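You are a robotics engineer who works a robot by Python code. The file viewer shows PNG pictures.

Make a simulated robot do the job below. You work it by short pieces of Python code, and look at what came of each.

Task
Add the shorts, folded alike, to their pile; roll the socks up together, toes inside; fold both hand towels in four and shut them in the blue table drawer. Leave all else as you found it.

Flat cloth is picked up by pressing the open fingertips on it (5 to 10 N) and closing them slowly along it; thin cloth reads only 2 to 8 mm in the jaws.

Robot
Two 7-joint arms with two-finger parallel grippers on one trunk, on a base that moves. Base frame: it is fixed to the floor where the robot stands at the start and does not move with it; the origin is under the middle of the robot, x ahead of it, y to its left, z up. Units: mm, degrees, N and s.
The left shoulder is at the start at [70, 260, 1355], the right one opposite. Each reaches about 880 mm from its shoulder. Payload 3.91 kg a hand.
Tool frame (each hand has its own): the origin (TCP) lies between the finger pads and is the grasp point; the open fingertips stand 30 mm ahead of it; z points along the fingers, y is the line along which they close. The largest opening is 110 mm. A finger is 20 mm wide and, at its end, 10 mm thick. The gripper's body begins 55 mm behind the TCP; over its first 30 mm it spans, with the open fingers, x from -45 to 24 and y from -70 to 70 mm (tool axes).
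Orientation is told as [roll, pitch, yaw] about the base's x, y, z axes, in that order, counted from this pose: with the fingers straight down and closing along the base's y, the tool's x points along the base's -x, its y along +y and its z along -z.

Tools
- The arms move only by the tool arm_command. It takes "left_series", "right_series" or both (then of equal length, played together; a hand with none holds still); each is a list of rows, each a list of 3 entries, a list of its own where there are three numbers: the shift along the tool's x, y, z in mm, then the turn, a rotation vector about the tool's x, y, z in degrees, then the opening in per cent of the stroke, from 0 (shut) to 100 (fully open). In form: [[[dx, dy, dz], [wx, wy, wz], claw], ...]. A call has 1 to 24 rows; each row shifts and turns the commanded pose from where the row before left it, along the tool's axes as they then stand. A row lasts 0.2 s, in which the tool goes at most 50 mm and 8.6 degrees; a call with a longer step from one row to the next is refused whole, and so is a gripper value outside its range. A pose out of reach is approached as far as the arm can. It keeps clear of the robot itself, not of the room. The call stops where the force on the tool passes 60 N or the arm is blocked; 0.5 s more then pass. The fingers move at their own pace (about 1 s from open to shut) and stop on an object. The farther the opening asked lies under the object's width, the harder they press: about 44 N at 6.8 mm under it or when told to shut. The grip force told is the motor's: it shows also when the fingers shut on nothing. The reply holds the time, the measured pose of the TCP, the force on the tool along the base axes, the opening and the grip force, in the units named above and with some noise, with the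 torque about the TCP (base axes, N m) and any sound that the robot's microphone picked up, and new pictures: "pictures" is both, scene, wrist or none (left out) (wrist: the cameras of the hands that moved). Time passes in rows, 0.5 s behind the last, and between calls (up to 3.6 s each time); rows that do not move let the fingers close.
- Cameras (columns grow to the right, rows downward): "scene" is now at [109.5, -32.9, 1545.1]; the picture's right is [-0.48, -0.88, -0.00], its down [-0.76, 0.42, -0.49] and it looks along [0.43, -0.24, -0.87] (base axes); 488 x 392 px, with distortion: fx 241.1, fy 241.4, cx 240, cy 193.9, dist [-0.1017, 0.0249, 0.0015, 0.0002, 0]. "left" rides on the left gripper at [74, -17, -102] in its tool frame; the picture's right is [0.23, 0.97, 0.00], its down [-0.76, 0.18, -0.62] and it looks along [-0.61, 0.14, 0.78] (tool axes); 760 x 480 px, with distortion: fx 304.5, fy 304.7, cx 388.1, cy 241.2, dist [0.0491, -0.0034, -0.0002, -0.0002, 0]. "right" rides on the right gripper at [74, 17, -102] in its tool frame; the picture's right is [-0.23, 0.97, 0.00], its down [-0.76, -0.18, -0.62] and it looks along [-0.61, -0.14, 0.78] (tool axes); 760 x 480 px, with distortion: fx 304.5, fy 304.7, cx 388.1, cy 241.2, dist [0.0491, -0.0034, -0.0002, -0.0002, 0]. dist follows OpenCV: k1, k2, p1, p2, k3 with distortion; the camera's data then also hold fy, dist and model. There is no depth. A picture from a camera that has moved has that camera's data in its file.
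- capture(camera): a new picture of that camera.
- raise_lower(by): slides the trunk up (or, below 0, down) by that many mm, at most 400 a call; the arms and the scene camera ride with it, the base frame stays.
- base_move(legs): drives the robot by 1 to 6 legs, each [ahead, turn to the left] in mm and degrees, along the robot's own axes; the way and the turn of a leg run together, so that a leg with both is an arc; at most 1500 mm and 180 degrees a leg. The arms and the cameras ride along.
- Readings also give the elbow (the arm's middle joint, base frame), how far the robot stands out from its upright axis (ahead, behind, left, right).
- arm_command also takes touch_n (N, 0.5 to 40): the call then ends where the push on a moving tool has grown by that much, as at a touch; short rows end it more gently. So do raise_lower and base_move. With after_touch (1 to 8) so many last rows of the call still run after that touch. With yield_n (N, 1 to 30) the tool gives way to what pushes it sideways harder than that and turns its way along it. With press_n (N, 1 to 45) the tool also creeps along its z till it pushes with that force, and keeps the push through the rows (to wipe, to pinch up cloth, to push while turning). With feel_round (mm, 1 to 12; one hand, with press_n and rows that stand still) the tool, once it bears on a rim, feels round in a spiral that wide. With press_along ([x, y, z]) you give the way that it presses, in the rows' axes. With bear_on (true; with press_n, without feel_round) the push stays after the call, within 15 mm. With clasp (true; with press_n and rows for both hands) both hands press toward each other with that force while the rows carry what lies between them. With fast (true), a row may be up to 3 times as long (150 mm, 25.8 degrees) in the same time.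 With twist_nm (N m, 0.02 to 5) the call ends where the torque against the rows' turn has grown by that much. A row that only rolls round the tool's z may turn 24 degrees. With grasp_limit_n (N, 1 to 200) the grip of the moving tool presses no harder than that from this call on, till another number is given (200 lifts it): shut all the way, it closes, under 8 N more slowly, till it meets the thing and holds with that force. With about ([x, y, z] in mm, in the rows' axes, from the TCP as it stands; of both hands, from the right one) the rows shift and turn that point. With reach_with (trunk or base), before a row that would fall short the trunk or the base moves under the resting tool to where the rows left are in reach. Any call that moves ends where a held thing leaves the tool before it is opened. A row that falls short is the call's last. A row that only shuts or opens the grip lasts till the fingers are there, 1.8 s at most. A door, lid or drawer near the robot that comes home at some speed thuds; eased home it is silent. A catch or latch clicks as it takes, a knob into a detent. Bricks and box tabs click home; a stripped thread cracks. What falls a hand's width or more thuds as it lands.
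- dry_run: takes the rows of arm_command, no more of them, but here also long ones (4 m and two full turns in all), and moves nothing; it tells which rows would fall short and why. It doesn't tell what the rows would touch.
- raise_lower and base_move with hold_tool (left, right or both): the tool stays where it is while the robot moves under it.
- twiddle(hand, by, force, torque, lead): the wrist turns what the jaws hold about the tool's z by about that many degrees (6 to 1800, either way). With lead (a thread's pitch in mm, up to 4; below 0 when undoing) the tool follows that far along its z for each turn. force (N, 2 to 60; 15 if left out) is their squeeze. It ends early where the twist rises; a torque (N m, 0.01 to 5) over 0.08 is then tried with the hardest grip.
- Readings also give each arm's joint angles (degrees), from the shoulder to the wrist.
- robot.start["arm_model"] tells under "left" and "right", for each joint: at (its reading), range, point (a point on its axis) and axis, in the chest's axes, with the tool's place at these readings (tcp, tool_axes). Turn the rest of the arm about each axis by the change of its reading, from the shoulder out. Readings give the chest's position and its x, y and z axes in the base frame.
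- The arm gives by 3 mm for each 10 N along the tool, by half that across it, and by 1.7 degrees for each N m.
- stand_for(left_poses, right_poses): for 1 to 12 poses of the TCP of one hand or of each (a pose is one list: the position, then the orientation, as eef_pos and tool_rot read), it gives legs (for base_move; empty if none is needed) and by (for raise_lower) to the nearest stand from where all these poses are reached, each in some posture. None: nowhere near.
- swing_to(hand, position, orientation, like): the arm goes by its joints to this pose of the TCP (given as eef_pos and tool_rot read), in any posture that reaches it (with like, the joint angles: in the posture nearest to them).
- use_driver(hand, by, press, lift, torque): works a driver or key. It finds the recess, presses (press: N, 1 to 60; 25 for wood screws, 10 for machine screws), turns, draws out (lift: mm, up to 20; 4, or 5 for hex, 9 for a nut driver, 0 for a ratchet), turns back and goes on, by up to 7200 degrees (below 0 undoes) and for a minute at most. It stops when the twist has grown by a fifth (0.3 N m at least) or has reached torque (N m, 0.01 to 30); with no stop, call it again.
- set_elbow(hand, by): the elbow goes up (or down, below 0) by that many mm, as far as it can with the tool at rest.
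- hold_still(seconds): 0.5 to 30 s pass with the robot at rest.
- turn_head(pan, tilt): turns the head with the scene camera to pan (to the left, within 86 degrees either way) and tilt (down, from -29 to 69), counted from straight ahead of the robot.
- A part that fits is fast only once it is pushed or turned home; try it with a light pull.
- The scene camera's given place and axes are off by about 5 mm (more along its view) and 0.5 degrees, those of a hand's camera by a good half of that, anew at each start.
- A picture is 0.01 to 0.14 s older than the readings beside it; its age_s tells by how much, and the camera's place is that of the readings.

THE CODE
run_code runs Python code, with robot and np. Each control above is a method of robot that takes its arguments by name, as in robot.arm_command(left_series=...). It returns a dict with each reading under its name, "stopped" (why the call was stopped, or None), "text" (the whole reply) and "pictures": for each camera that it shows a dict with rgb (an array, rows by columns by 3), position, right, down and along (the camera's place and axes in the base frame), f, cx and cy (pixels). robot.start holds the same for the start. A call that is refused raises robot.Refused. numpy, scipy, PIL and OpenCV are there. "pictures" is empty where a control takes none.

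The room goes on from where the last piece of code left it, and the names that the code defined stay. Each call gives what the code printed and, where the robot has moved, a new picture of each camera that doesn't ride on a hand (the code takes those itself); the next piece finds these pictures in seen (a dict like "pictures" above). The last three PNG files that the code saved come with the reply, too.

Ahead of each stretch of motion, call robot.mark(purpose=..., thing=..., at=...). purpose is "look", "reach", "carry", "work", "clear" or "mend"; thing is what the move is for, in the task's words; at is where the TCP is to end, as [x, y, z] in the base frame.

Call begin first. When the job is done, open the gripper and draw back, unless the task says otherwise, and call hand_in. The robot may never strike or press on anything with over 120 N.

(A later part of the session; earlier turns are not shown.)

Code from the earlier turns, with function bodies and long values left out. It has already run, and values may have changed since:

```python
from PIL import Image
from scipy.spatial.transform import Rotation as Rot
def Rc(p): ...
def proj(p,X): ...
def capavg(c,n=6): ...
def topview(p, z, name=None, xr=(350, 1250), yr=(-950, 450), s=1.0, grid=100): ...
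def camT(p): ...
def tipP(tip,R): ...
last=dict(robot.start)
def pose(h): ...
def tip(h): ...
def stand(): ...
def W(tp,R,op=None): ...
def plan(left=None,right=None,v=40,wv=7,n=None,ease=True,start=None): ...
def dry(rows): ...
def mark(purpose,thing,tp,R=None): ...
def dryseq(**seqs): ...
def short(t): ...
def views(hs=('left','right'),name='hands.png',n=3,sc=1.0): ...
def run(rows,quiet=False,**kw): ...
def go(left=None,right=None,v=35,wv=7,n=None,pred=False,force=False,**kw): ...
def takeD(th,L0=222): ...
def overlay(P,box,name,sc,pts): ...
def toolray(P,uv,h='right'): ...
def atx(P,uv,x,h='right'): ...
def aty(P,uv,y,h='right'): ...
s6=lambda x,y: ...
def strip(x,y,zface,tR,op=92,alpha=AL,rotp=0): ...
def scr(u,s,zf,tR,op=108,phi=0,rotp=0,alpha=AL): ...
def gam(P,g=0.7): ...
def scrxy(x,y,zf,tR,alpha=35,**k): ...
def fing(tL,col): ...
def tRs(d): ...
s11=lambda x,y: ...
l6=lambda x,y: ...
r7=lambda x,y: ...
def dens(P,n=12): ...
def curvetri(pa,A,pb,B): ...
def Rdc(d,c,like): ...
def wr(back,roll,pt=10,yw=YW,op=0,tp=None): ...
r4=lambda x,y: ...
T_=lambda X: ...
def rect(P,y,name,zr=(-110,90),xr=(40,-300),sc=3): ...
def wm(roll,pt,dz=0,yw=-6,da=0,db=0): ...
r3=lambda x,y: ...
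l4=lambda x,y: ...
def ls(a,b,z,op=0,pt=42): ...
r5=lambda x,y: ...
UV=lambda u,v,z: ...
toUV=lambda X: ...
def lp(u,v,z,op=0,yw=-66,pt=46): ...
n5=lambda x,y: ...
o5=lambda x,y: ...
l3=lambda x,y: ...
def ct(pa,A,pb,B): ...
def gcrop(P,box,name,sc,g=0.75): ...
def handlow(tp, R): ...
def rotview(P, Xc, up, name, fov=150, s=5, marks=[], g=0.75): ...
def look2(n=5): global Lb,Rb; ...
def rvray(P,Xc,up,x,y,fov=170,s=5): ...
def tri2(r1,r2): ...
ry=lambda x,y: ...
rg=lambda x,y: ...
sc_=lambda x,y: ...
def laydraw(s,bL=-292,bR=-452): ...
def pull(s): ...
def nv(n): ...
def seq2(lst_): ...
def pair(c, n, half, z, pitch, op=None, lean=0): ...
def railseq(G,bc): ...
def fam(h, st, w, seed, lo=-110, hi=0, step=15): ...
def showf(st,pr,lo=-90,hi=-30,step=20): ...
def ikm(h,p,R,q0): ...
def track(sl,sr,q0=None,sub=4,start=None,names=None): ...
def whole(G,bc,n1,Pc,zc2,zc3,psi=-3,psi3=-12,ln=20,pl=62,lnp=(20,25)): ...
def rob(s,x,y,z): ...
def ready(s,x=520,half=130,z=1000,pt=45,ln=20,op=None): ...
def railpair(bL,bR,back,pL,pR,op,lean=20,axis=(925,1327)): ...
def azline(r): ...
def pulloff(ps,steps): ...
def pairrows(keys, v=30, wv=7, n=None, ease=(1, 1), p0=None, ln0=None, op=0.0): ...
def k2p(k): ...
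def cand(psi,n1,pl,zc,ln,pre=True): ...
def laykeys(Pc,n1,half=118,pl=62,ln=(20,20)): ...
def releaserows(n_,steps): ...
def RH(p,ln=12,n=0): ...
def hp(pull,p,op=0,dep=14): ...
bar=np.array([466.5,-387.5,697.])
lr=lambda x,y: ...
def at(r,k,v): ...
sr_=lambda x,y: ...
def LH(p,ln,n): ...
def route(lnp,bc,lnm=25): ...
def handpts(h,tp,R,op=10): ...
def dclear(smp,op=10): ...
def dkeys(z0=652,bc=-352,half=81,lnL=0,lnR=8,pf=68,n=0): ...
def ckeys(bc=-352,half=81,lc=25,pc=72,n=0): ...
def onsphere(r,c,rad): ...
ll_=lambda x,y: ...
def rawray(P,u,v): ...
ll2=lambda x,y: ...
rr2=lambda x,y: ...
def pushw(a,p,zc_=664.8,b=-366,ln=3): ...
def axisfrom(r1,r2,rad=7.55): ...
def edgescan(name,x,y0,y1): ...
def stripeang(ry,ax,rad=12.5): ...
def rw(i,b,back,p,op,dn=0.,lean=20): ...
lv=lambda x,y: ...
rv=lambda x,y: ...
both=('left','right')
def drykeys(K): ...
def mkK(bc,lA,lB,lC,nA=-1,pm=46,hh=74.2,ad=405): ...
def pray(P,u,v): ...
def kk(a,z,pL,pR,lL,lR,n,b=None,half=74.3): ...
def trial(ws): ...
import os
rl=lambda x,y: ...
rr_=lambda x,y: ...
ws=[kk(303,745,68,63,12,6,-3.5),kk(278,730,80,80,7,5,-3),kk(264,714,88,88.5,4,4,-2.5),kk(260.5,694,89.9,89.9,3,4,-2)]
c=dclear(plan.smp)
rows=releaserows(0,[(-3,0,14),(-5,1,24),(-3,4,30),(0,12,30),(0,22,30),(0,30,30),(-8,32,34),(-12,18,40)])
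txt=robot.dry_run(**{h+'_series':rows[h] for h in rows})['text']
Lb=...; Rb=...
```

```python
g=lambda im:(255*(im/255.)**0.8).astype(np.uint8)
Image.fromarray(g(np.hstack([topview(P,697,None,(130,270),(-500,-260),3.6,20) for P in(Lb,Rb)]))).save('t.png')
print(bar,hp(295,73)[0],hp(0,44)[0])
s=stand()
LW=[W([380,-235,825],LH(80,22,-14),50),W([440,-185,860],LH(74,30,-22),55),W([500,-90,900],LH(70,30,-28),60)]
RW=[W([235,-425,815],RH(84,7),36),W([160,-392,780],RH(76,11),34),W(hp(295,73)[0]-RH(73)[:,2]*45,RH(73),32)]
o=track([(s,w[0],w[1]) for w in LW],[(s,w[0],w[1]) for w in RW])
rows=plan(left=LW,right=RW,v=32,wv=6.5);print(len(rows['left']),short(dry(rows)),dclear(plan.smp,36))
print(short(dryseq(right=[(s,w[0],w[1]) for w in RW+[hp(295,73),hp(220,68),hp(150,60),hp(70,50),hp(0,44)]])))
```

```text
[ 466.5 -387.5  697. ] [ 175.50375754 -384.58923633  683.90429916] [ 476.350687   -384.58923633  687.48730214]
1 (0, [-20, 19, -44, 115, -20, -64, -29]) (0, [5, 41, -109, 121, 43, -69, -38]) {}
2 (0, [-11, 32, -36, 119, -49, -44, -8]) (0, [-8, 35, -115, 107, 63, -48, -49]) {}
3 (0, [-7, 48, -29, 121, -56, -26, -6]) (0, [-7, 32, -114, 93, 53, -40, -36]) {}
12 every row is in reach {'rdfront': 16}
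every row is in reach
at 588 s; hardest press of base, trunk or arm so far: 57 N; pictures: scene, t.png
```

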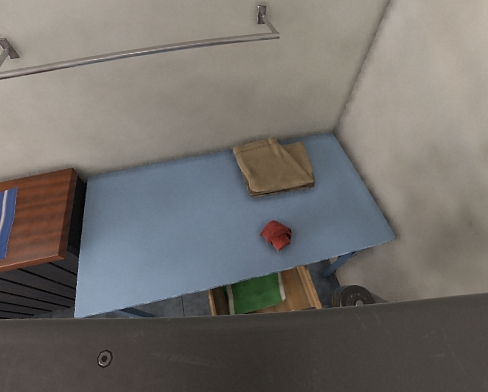

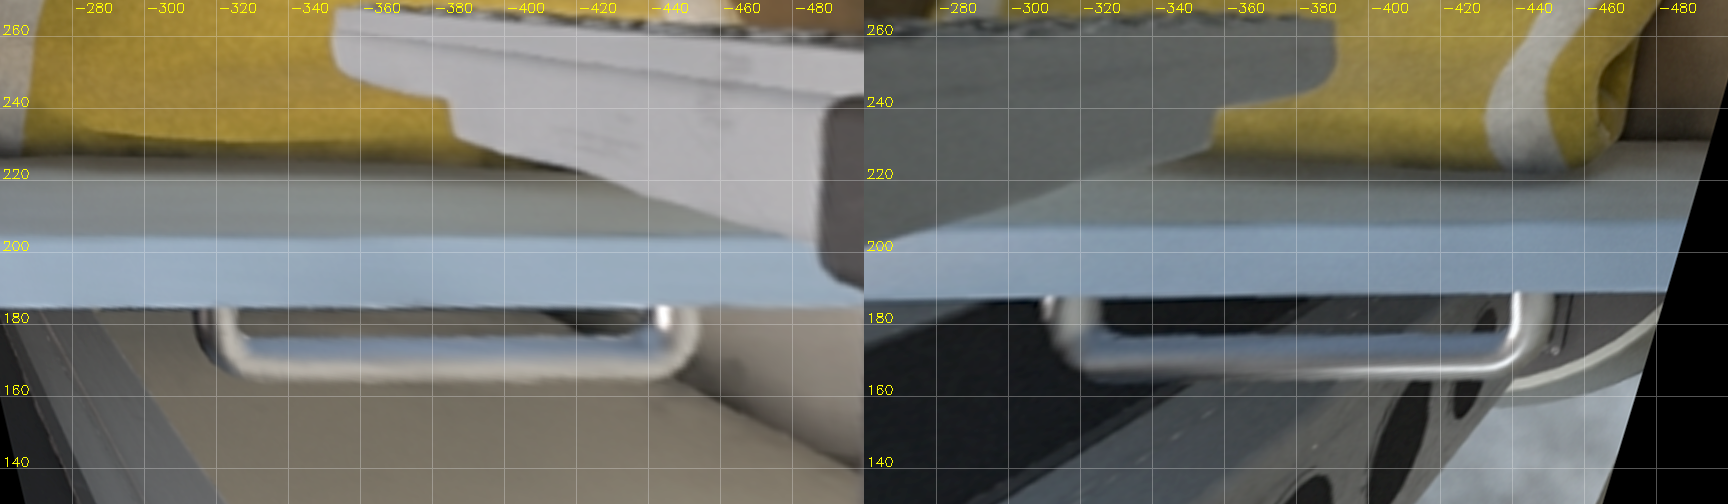

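```python
gpose=hp(296,73,30)
print(dclear({'right':([tipP(gpose[0],gpose[1])],[gpose[1]])},30))
LW=[W([380,-235,825],LH(80,22,-14),50),W([440,-185,860],LH(74,30,-22),60),W([490,-110,895],LH(71,30,-27),70)]
RW=[W([235,-425,815],RH(84,7),36),W([160,-392,780],RH(76,11),33),W(gpose[0]-RH(73)[:,2]*42,RH(73),30)]
mark('reach','drawer handle',gpose[0],gpose[1])
r=go(left=LW,right=RW,v=32,wv=6.5)
Rb=camT(capavg('right',3))
im=Image.fromarray(Rb['rgb']);from PIL import ImageDraw
d=ImageDraw.Draw(im)
for b_ in range(-440,-320,15):
    u=proj(Rb,np.array([[170.5,b_,697.]]))[0];d.ellipse((u[0]-2,u[1]-2,u[0]+2,u[1]+2),fill='red')
im.resize((1520,960)).save('v.png')
```

```text
{'rdfront': 7}
left tip [ 489.5 -110.6  895.8] rpy [  21.8  -28.2 -127.9] F [-0.  -0.2  0.4] op 68.2 gf 0.1 q [-11  38 -18 121 -68 -31  -6] elb [ 316.  227. 1116.]
right tip [ 162.3 -393.8  723.2] rpy [-17.2 -11.2  93.5] F [-1.4  1.3  0. ] op 30.4 gf 0.1 q [  -3   31 -120   92   55  -43  -32] elb [ 153. -674. 1082.]
stand [ 193.6 -242.3  -10.  1419.9] t 591.0
at 591 s; hardest press of base, trunk or arm so far: 57 N; pictures: scene, v.png
```

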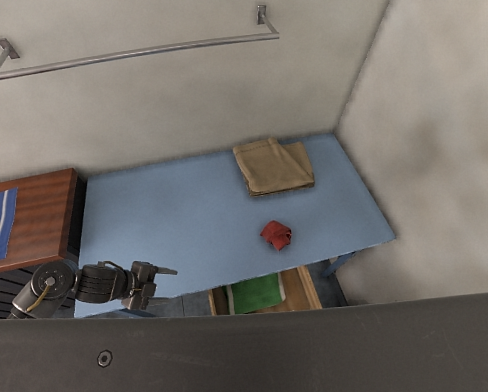

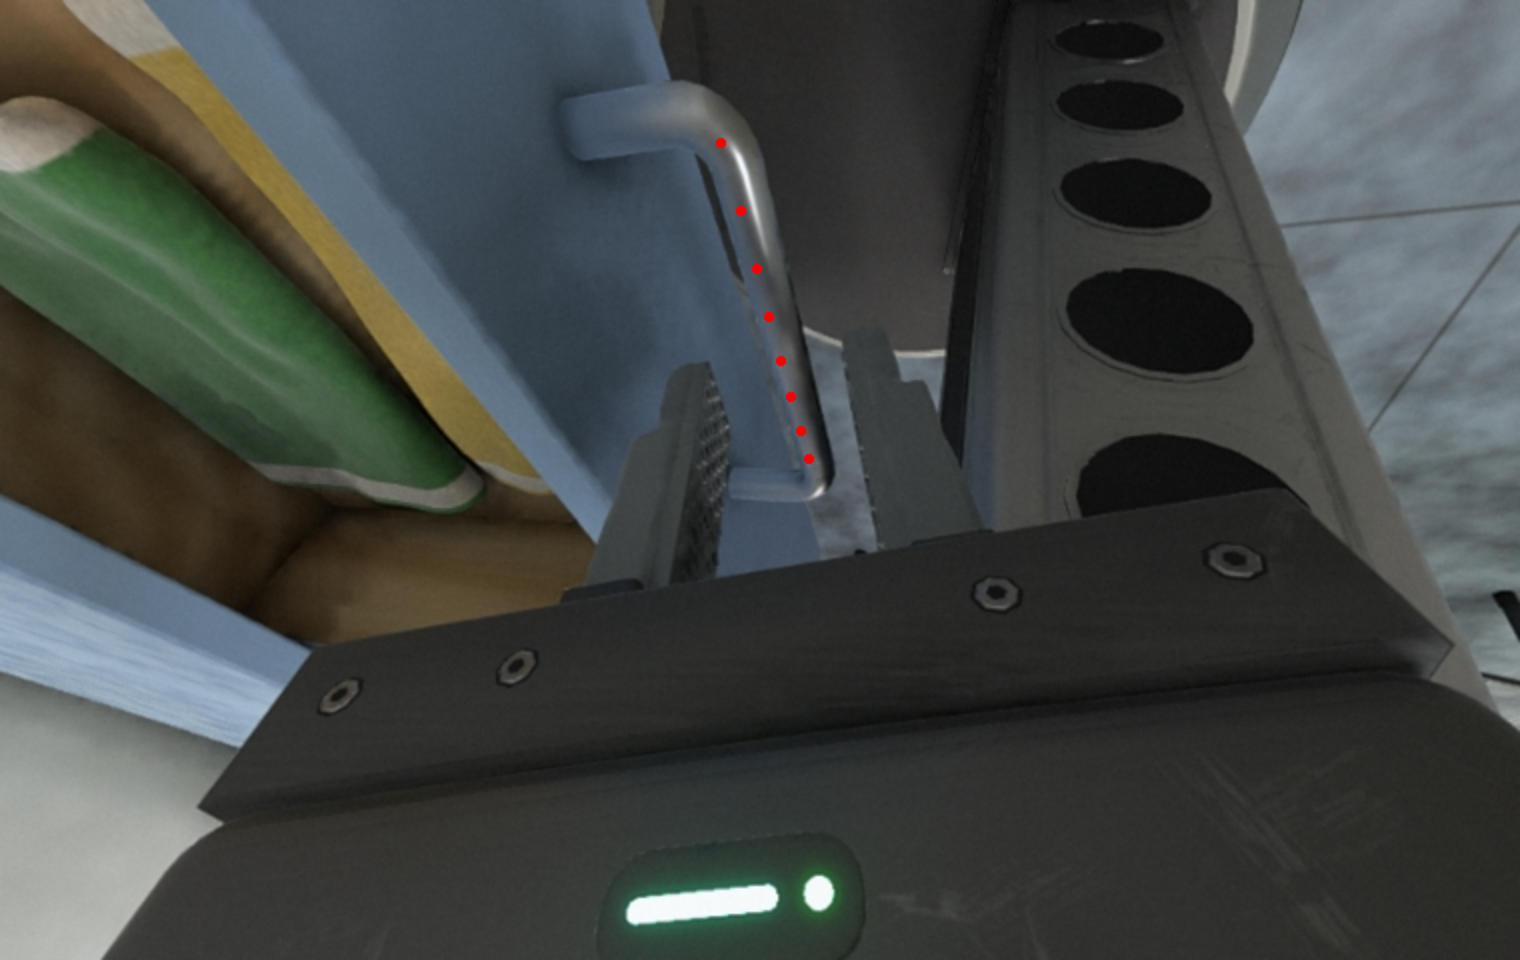

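```python
r=go(right=[gpose],n=4)
if r is not None and not r['stopped'] and np.linalg.norm(last['right_force'] if 'right_force' in last else [0])<8:
    r=run({'right':[[[0,0,0],[0,0,0],0.]]},grasp_limit_n=22)
    print(last['right_opening'])
    if 6<last['right_opening']<16:
        ws=[hp(220,68),hp(150,60),hp(70,50),hp(16,44.5)]
        e=hp(0,44);mark('work','blue table drawer',e[0],e[1])
        r=go(right=ws,v=20,wv=5)
        Rb=camT(capavg('right',3));Image.fromarray(Rb['rgb']).resize((1140,720)).save('v.png')
```

```text
left tip [ 489.5 -110.5  895.5] rpy [  21.8  -28.2 -127.8] F [ 0.1 -0.5  0.6] op 68.2 gf 0.0 q [-11  38 -18 121 -68 -31  -6] elb [ 316.  226. 1116.]
right tip [ 174.5 -384.6  684.1] rpy [-17.4 -11.6  93.5] F [-1.   1.3  0.1] op 30.4 gf 0.0 q [  -3   27 -117   83   46  -40  -24] elb [ 160. -655. 1072.]
stand [ 193.6 -242.3  -10.  1419.9] t 592.3
   left_mean force : [0.21, -0.49, 0.52]
   right_mean force : [-0.98, 1.15, 0.39]
left tip [ 489.7 -110.6  895.4] rpy [  21.8  -28.2 -127.8] F [ 0.1 -0.4  0.5] op 68.2 gf 0.0 q [-11  38 -18 121 -68 -31  -6] elb [ 316.  226. 1116.]
right tip [ 174.9 -384.5  683.9] rpy [-17.4 -11.3  94.1] F [-0.2  1.2  0.4] op 11.9 gf 17.9 q [  -2   27 -117   83   46  -40  -25] elb [ 160. -655. 1072.]
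stand [ 193.6 -242.3  -10.  1419.9] t 593.8
11.9
left tip [ 488.5 -110.   895.7] rpy [  21.9  -28.2 -127.9] F [ 0.2 -0.4  0.7] op 68.2 gf 0.1 q [-11  38 -18 121 -68 -31  -6] elb [ 316.  226. 1116.]
right tip [ 451.4 -381.2  686.3] rpy [-45.2  -8.7  99.2] F [-14.4   9.9   0.3] op 11.9 gf 21.7 q [  12   19 -112   67   48  -27  -24] elb [ 262. -618. 1058.]
stand [ 193.5 -242.3  -10.  1420.1] t 597.3
at 597 s; hardest press of base, trunk or arm so far: 57 N; pictures: scene, v.png
```

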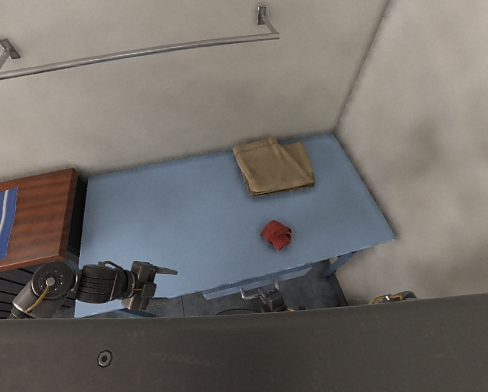

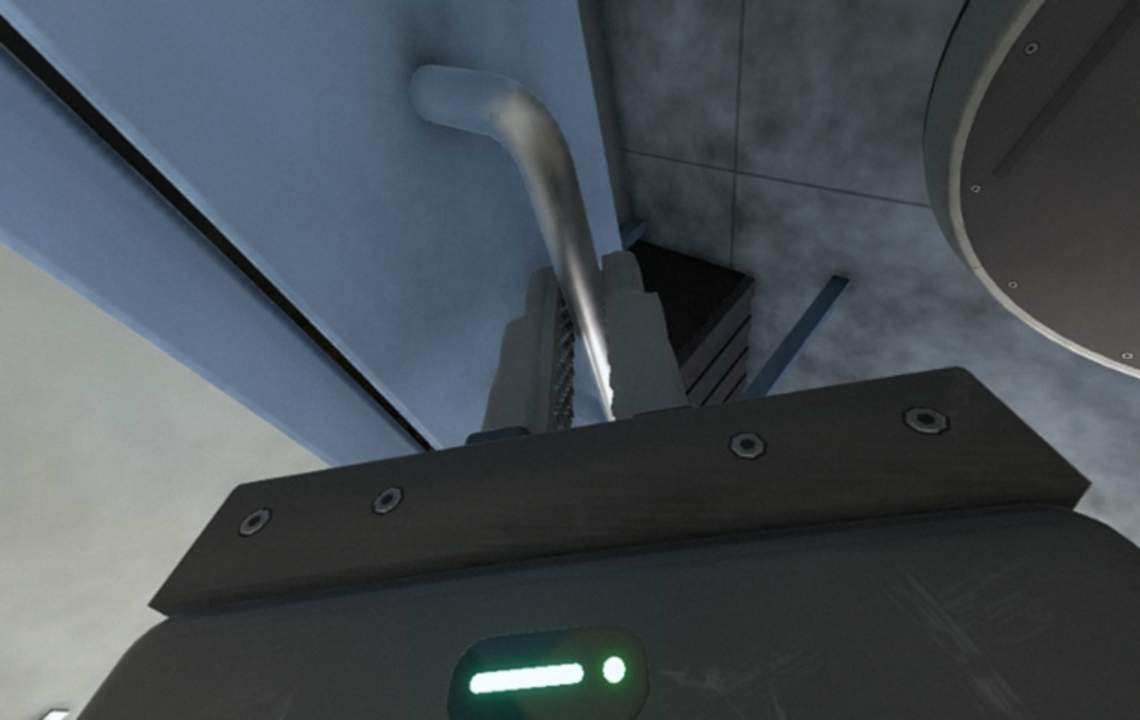

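```python
R=pose('right')[1]
step=(R.T@np.array([4.,0.3,0])).tolist()
r=run({'right':[[step,[0,0,0],0.]]*9},touch_n=10)
print(r['text'][:600])
Rb=camT(capavg('right',3));Image.fromarray(Rb['rgb']).resize((1140,720)).save('v.png')
```

```text
STOPPED stopped in row 9 (right hand): the force on the tool changed by as much as was asked; the commanded pose now lies on the row's line, as far along as the tool got
   heard : thud
   stopped in row 9 (right hand) : the force on the tool changed by as much as was asked; the commanded pose now lies on the row's line, as far along as the tool got
left tip [ 489.3 -110.5  895.5] rpy [  21.8  -28.2 -127.8] F [ 0.2 -0.4  0.9] op 68.2 gf 0.1 q [-11  38 -18 121 -68 -31  -6] elb [ 316.  226. 1116.]
right tip [ 479.2 -380.9  685.9] rpy [-44.8  -8.5  99.3] F [-3.5  2.4  3. ] op 11.9 gf 21.8 q [  14   18 -111   66   44  -28  -22] elb [ 280. -616. 1062.]
stand [ 193.9 -242.3  -10.  1420.9] t 599.8
time_s: 599.8
left_eef_pos: [497.3, -10.5, 920.0]
left_tool_rot: [21.8, -28.2, -118.2]
left_wrist_force: [0.3, -0.4, 0.9]
left_moment: [0.1, 0.04, -0.02]
left_opening: 68.2
left_grasp_force: 0.1
left_joint angles: [-11.2, 37.8, -17.6, 121.1, -67.5, -31.0, -6.0]
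left_elbow: [274.0, 276.0, 1116.0]
right_eef_pos: [517.0, -305.5, 707.0]
right_tool_rot: [-44.8, -8.5, 108.9]
right_wrist_force: [-3.9, 1.8, 3.0]
right_moment: [-0.3, -0.17, -0.22]
right_opening: 11.9
right_grasp_force: 21.8
right_joint angles: [14.5, 18.3, -111.1, 65.7, 44.0, -28.2, -22.2]
right_elbow: [379.0, -561.0, 1062.0]
right joi
at 600 s; hardest press of base, trunk or arm so far: 57 N; pictures: scene, v.png
```

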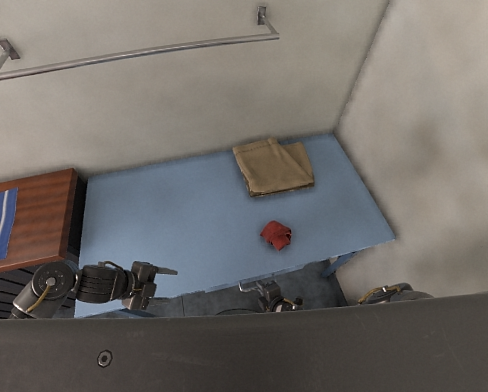

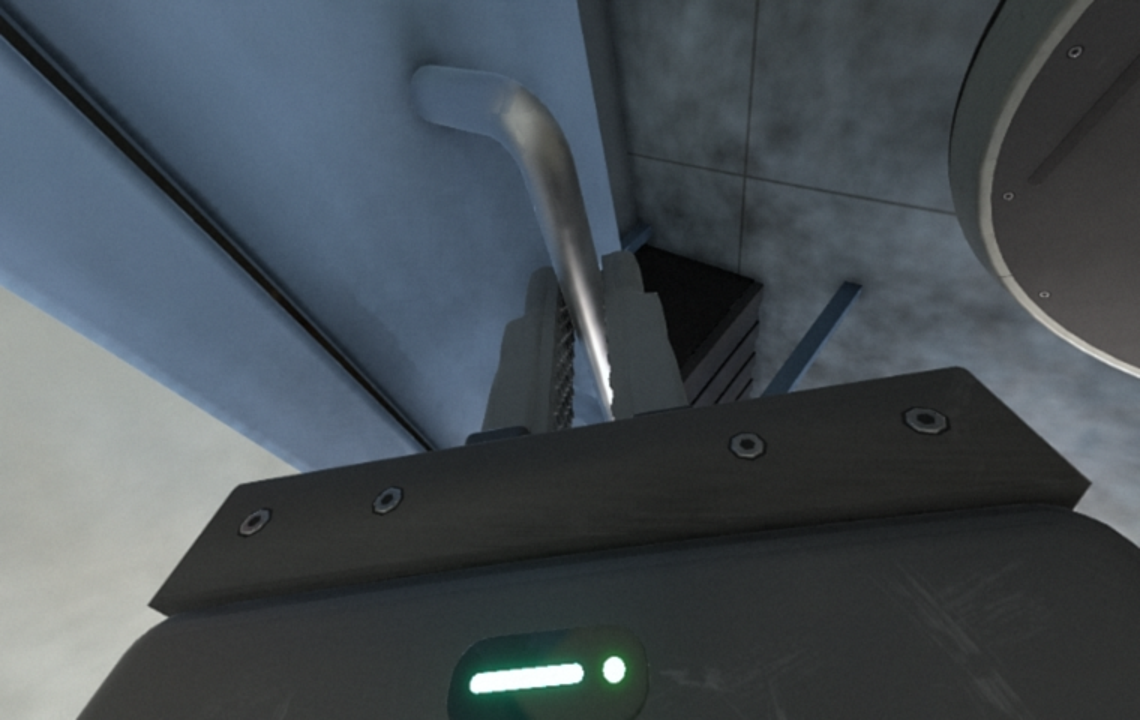

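```python
tp=tip('right');R=pose('right')[1]
ws=[W(tp-R[:,2]*48,R,29),W([395,-425,775],RH(48,12),45),W([385,-500,860],RH(56,12,8),70)]
mark('clear','drawer handle',ws[-1][0],ws[-1][1])
rows=plan(right=ws,v=28,wv=6)
rows['right']=[[[0,0,0],[0,0,0],27/1.1]]+[[a_,b_,max(c_,28/1.1)] for a_,b_,c_ in rows['right']]
txt=robot.dry_run(right_series=rows['right'])['text'];print(short(txt),dclear(plan.smp,40))
if 'every' in txt:
    r=run(rows,grasp_limit_n=200)
    S=camT(capavg('scene',6))
    Image.fromarray(S['rgb']).resize((1220,980),Image.LANCZOS).save('s.png')
    Lb,Rb=views(both,'v.png',4)
```

```text
every row is in reach {'rdwallR': 34, 'rtable': 12}
left tip [ 489.6 -110.6  895.5] rpy [  21.8  -28.2 -127.8] F [ 0.6 -0.3  1.2] op 68.2 gf 0.0 q [-11  38 -18 121 -68 -31  -6] elb [ 316.  226. 1116.]
right tip [ 385.3 -500.8  859.6] rpy [-34.7 -10.1 104.4] F [-1.6  2.2 -0.2] op 69.6 gf 0.1 q [  24   54 -120  122   46  -39  -42] elb [ 250. -812. 1190.]
stand [ 193.6 -242.3  -10.  1420.3] t 603.2
at 603 s; hardest press of base, trunk or arm so far: 57 N; pictures: scene, s.png, v.png
```

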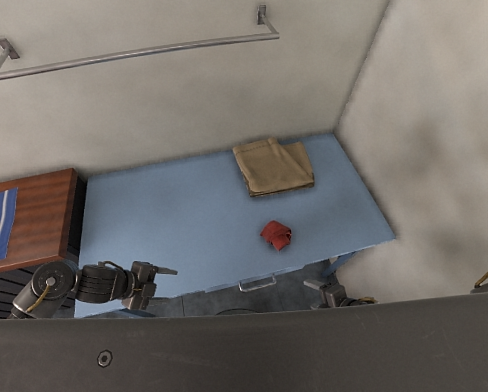

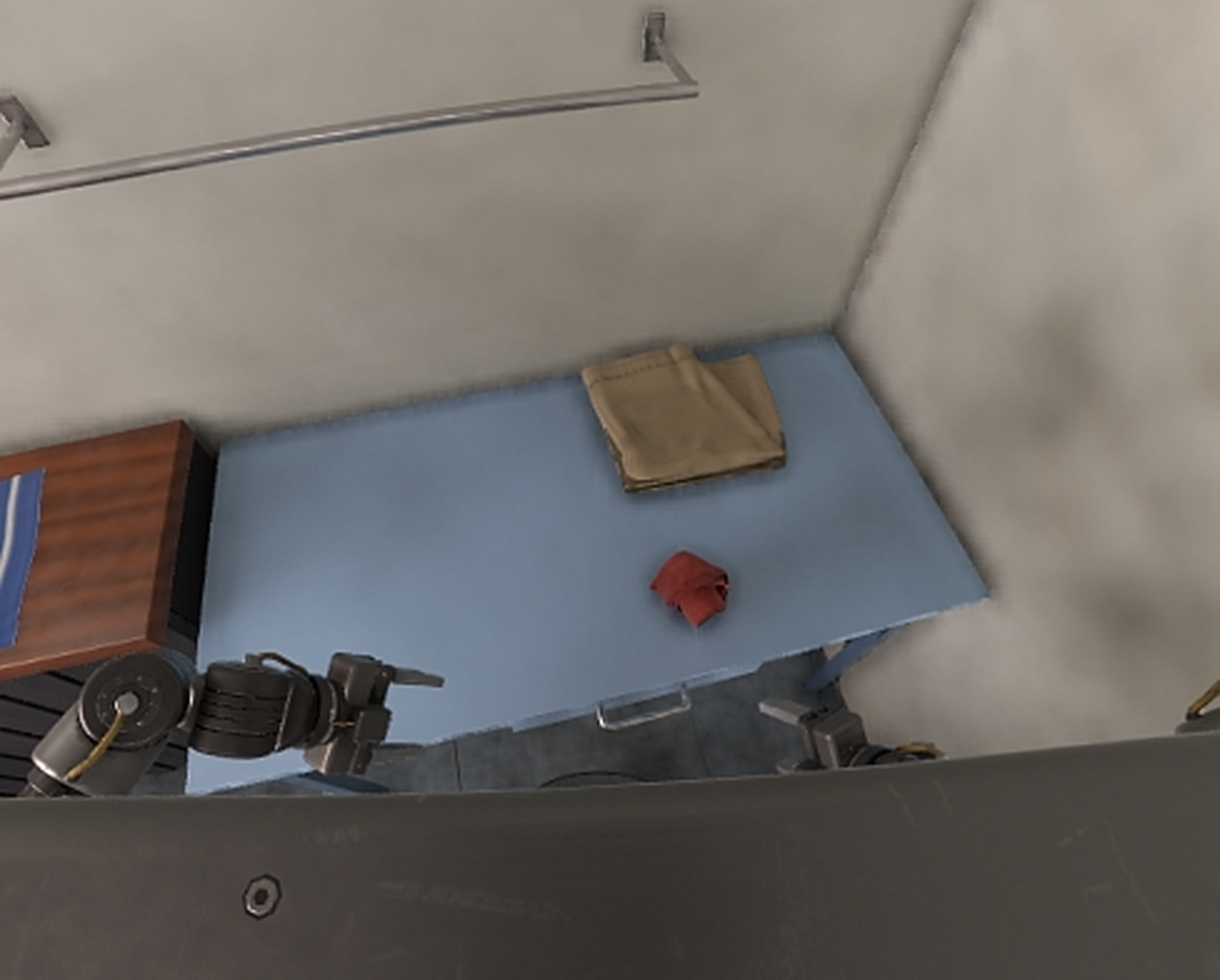

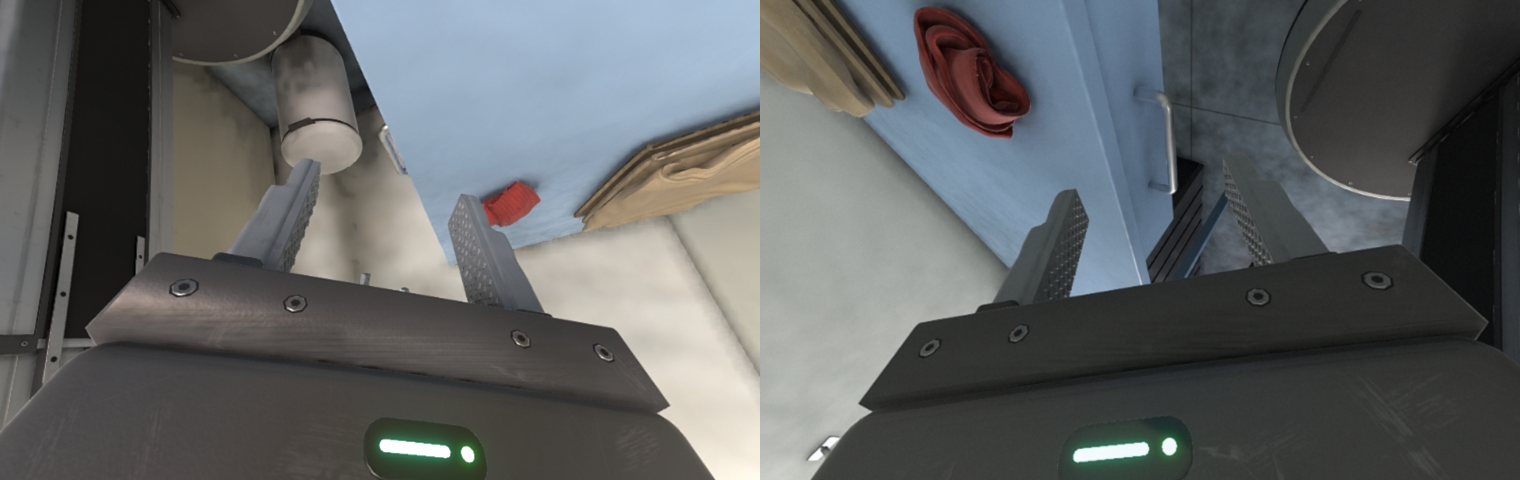

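```python
print('bar from right cam',at(pray(Rb,409,130),2,697),at(pray(Rb,412,175),2,697),'start',bar)
a=rotview(Rb,[605,-470,805],[0,0,1],'a.png',fov=170,s=4,g=0.7)
b=rotview(Lb,[605,-470,805],[0,0,1],'b.png',fov=170,s=4,g=0.7)
Image.fromarray(np.hstack([np.array(a),np.array(b)])).save('v.png');os.remove('a.png');os.remove('b.png')
topview(S,800,'t.png',(430,1080),(-800,-300),1.5,50)
Image.fromarray(robot.start['pictures']['scene']['rgb']).resize((976,784),Image.LANCZOS).save('s0.png')
```

```text
bar from right cam [ 467.3 -407.3  697. ] [ 467.1 -343.   697. ] start [ 466.5 -387.5  697. ]
at 603 s; hardest press of base, trunk or arm so far: 57 N; pictures: v.png, t.png, s0.png
```

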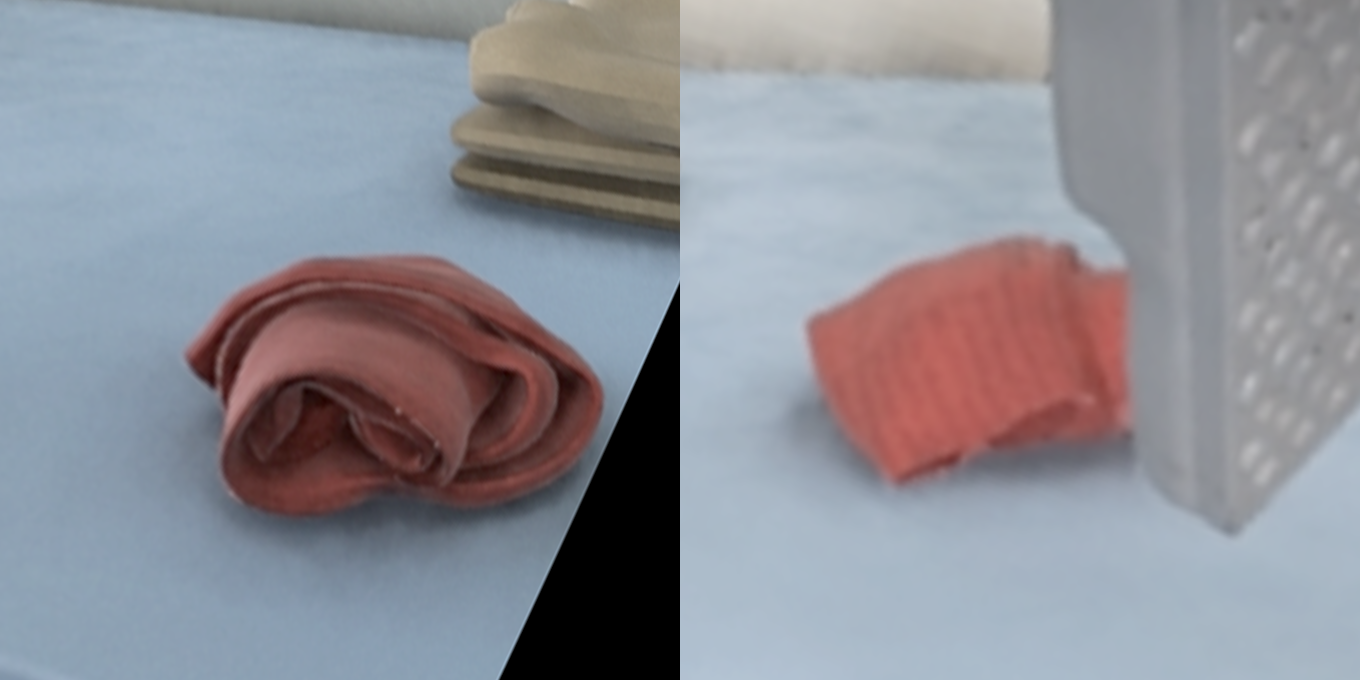

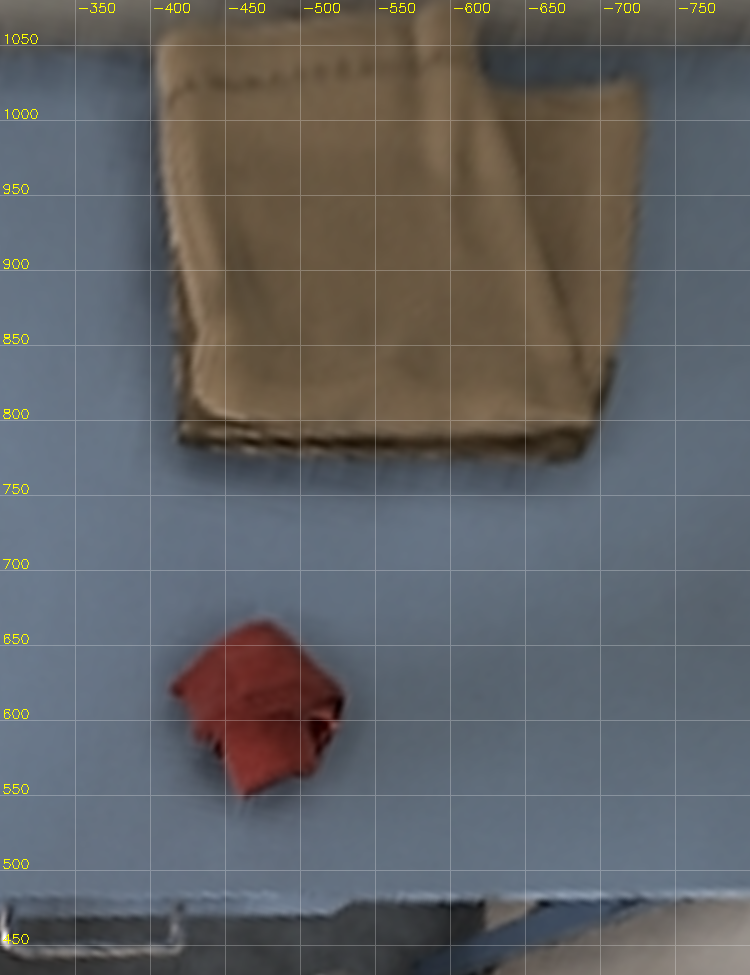

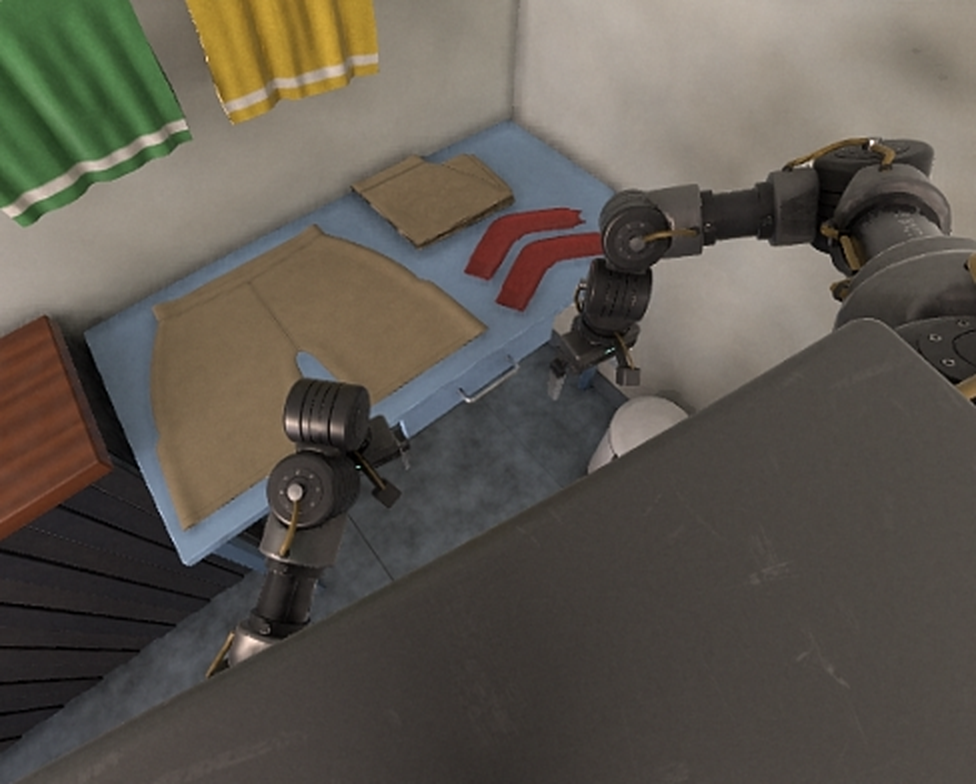

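Request:
hand_in()

```text
Handed in.
```

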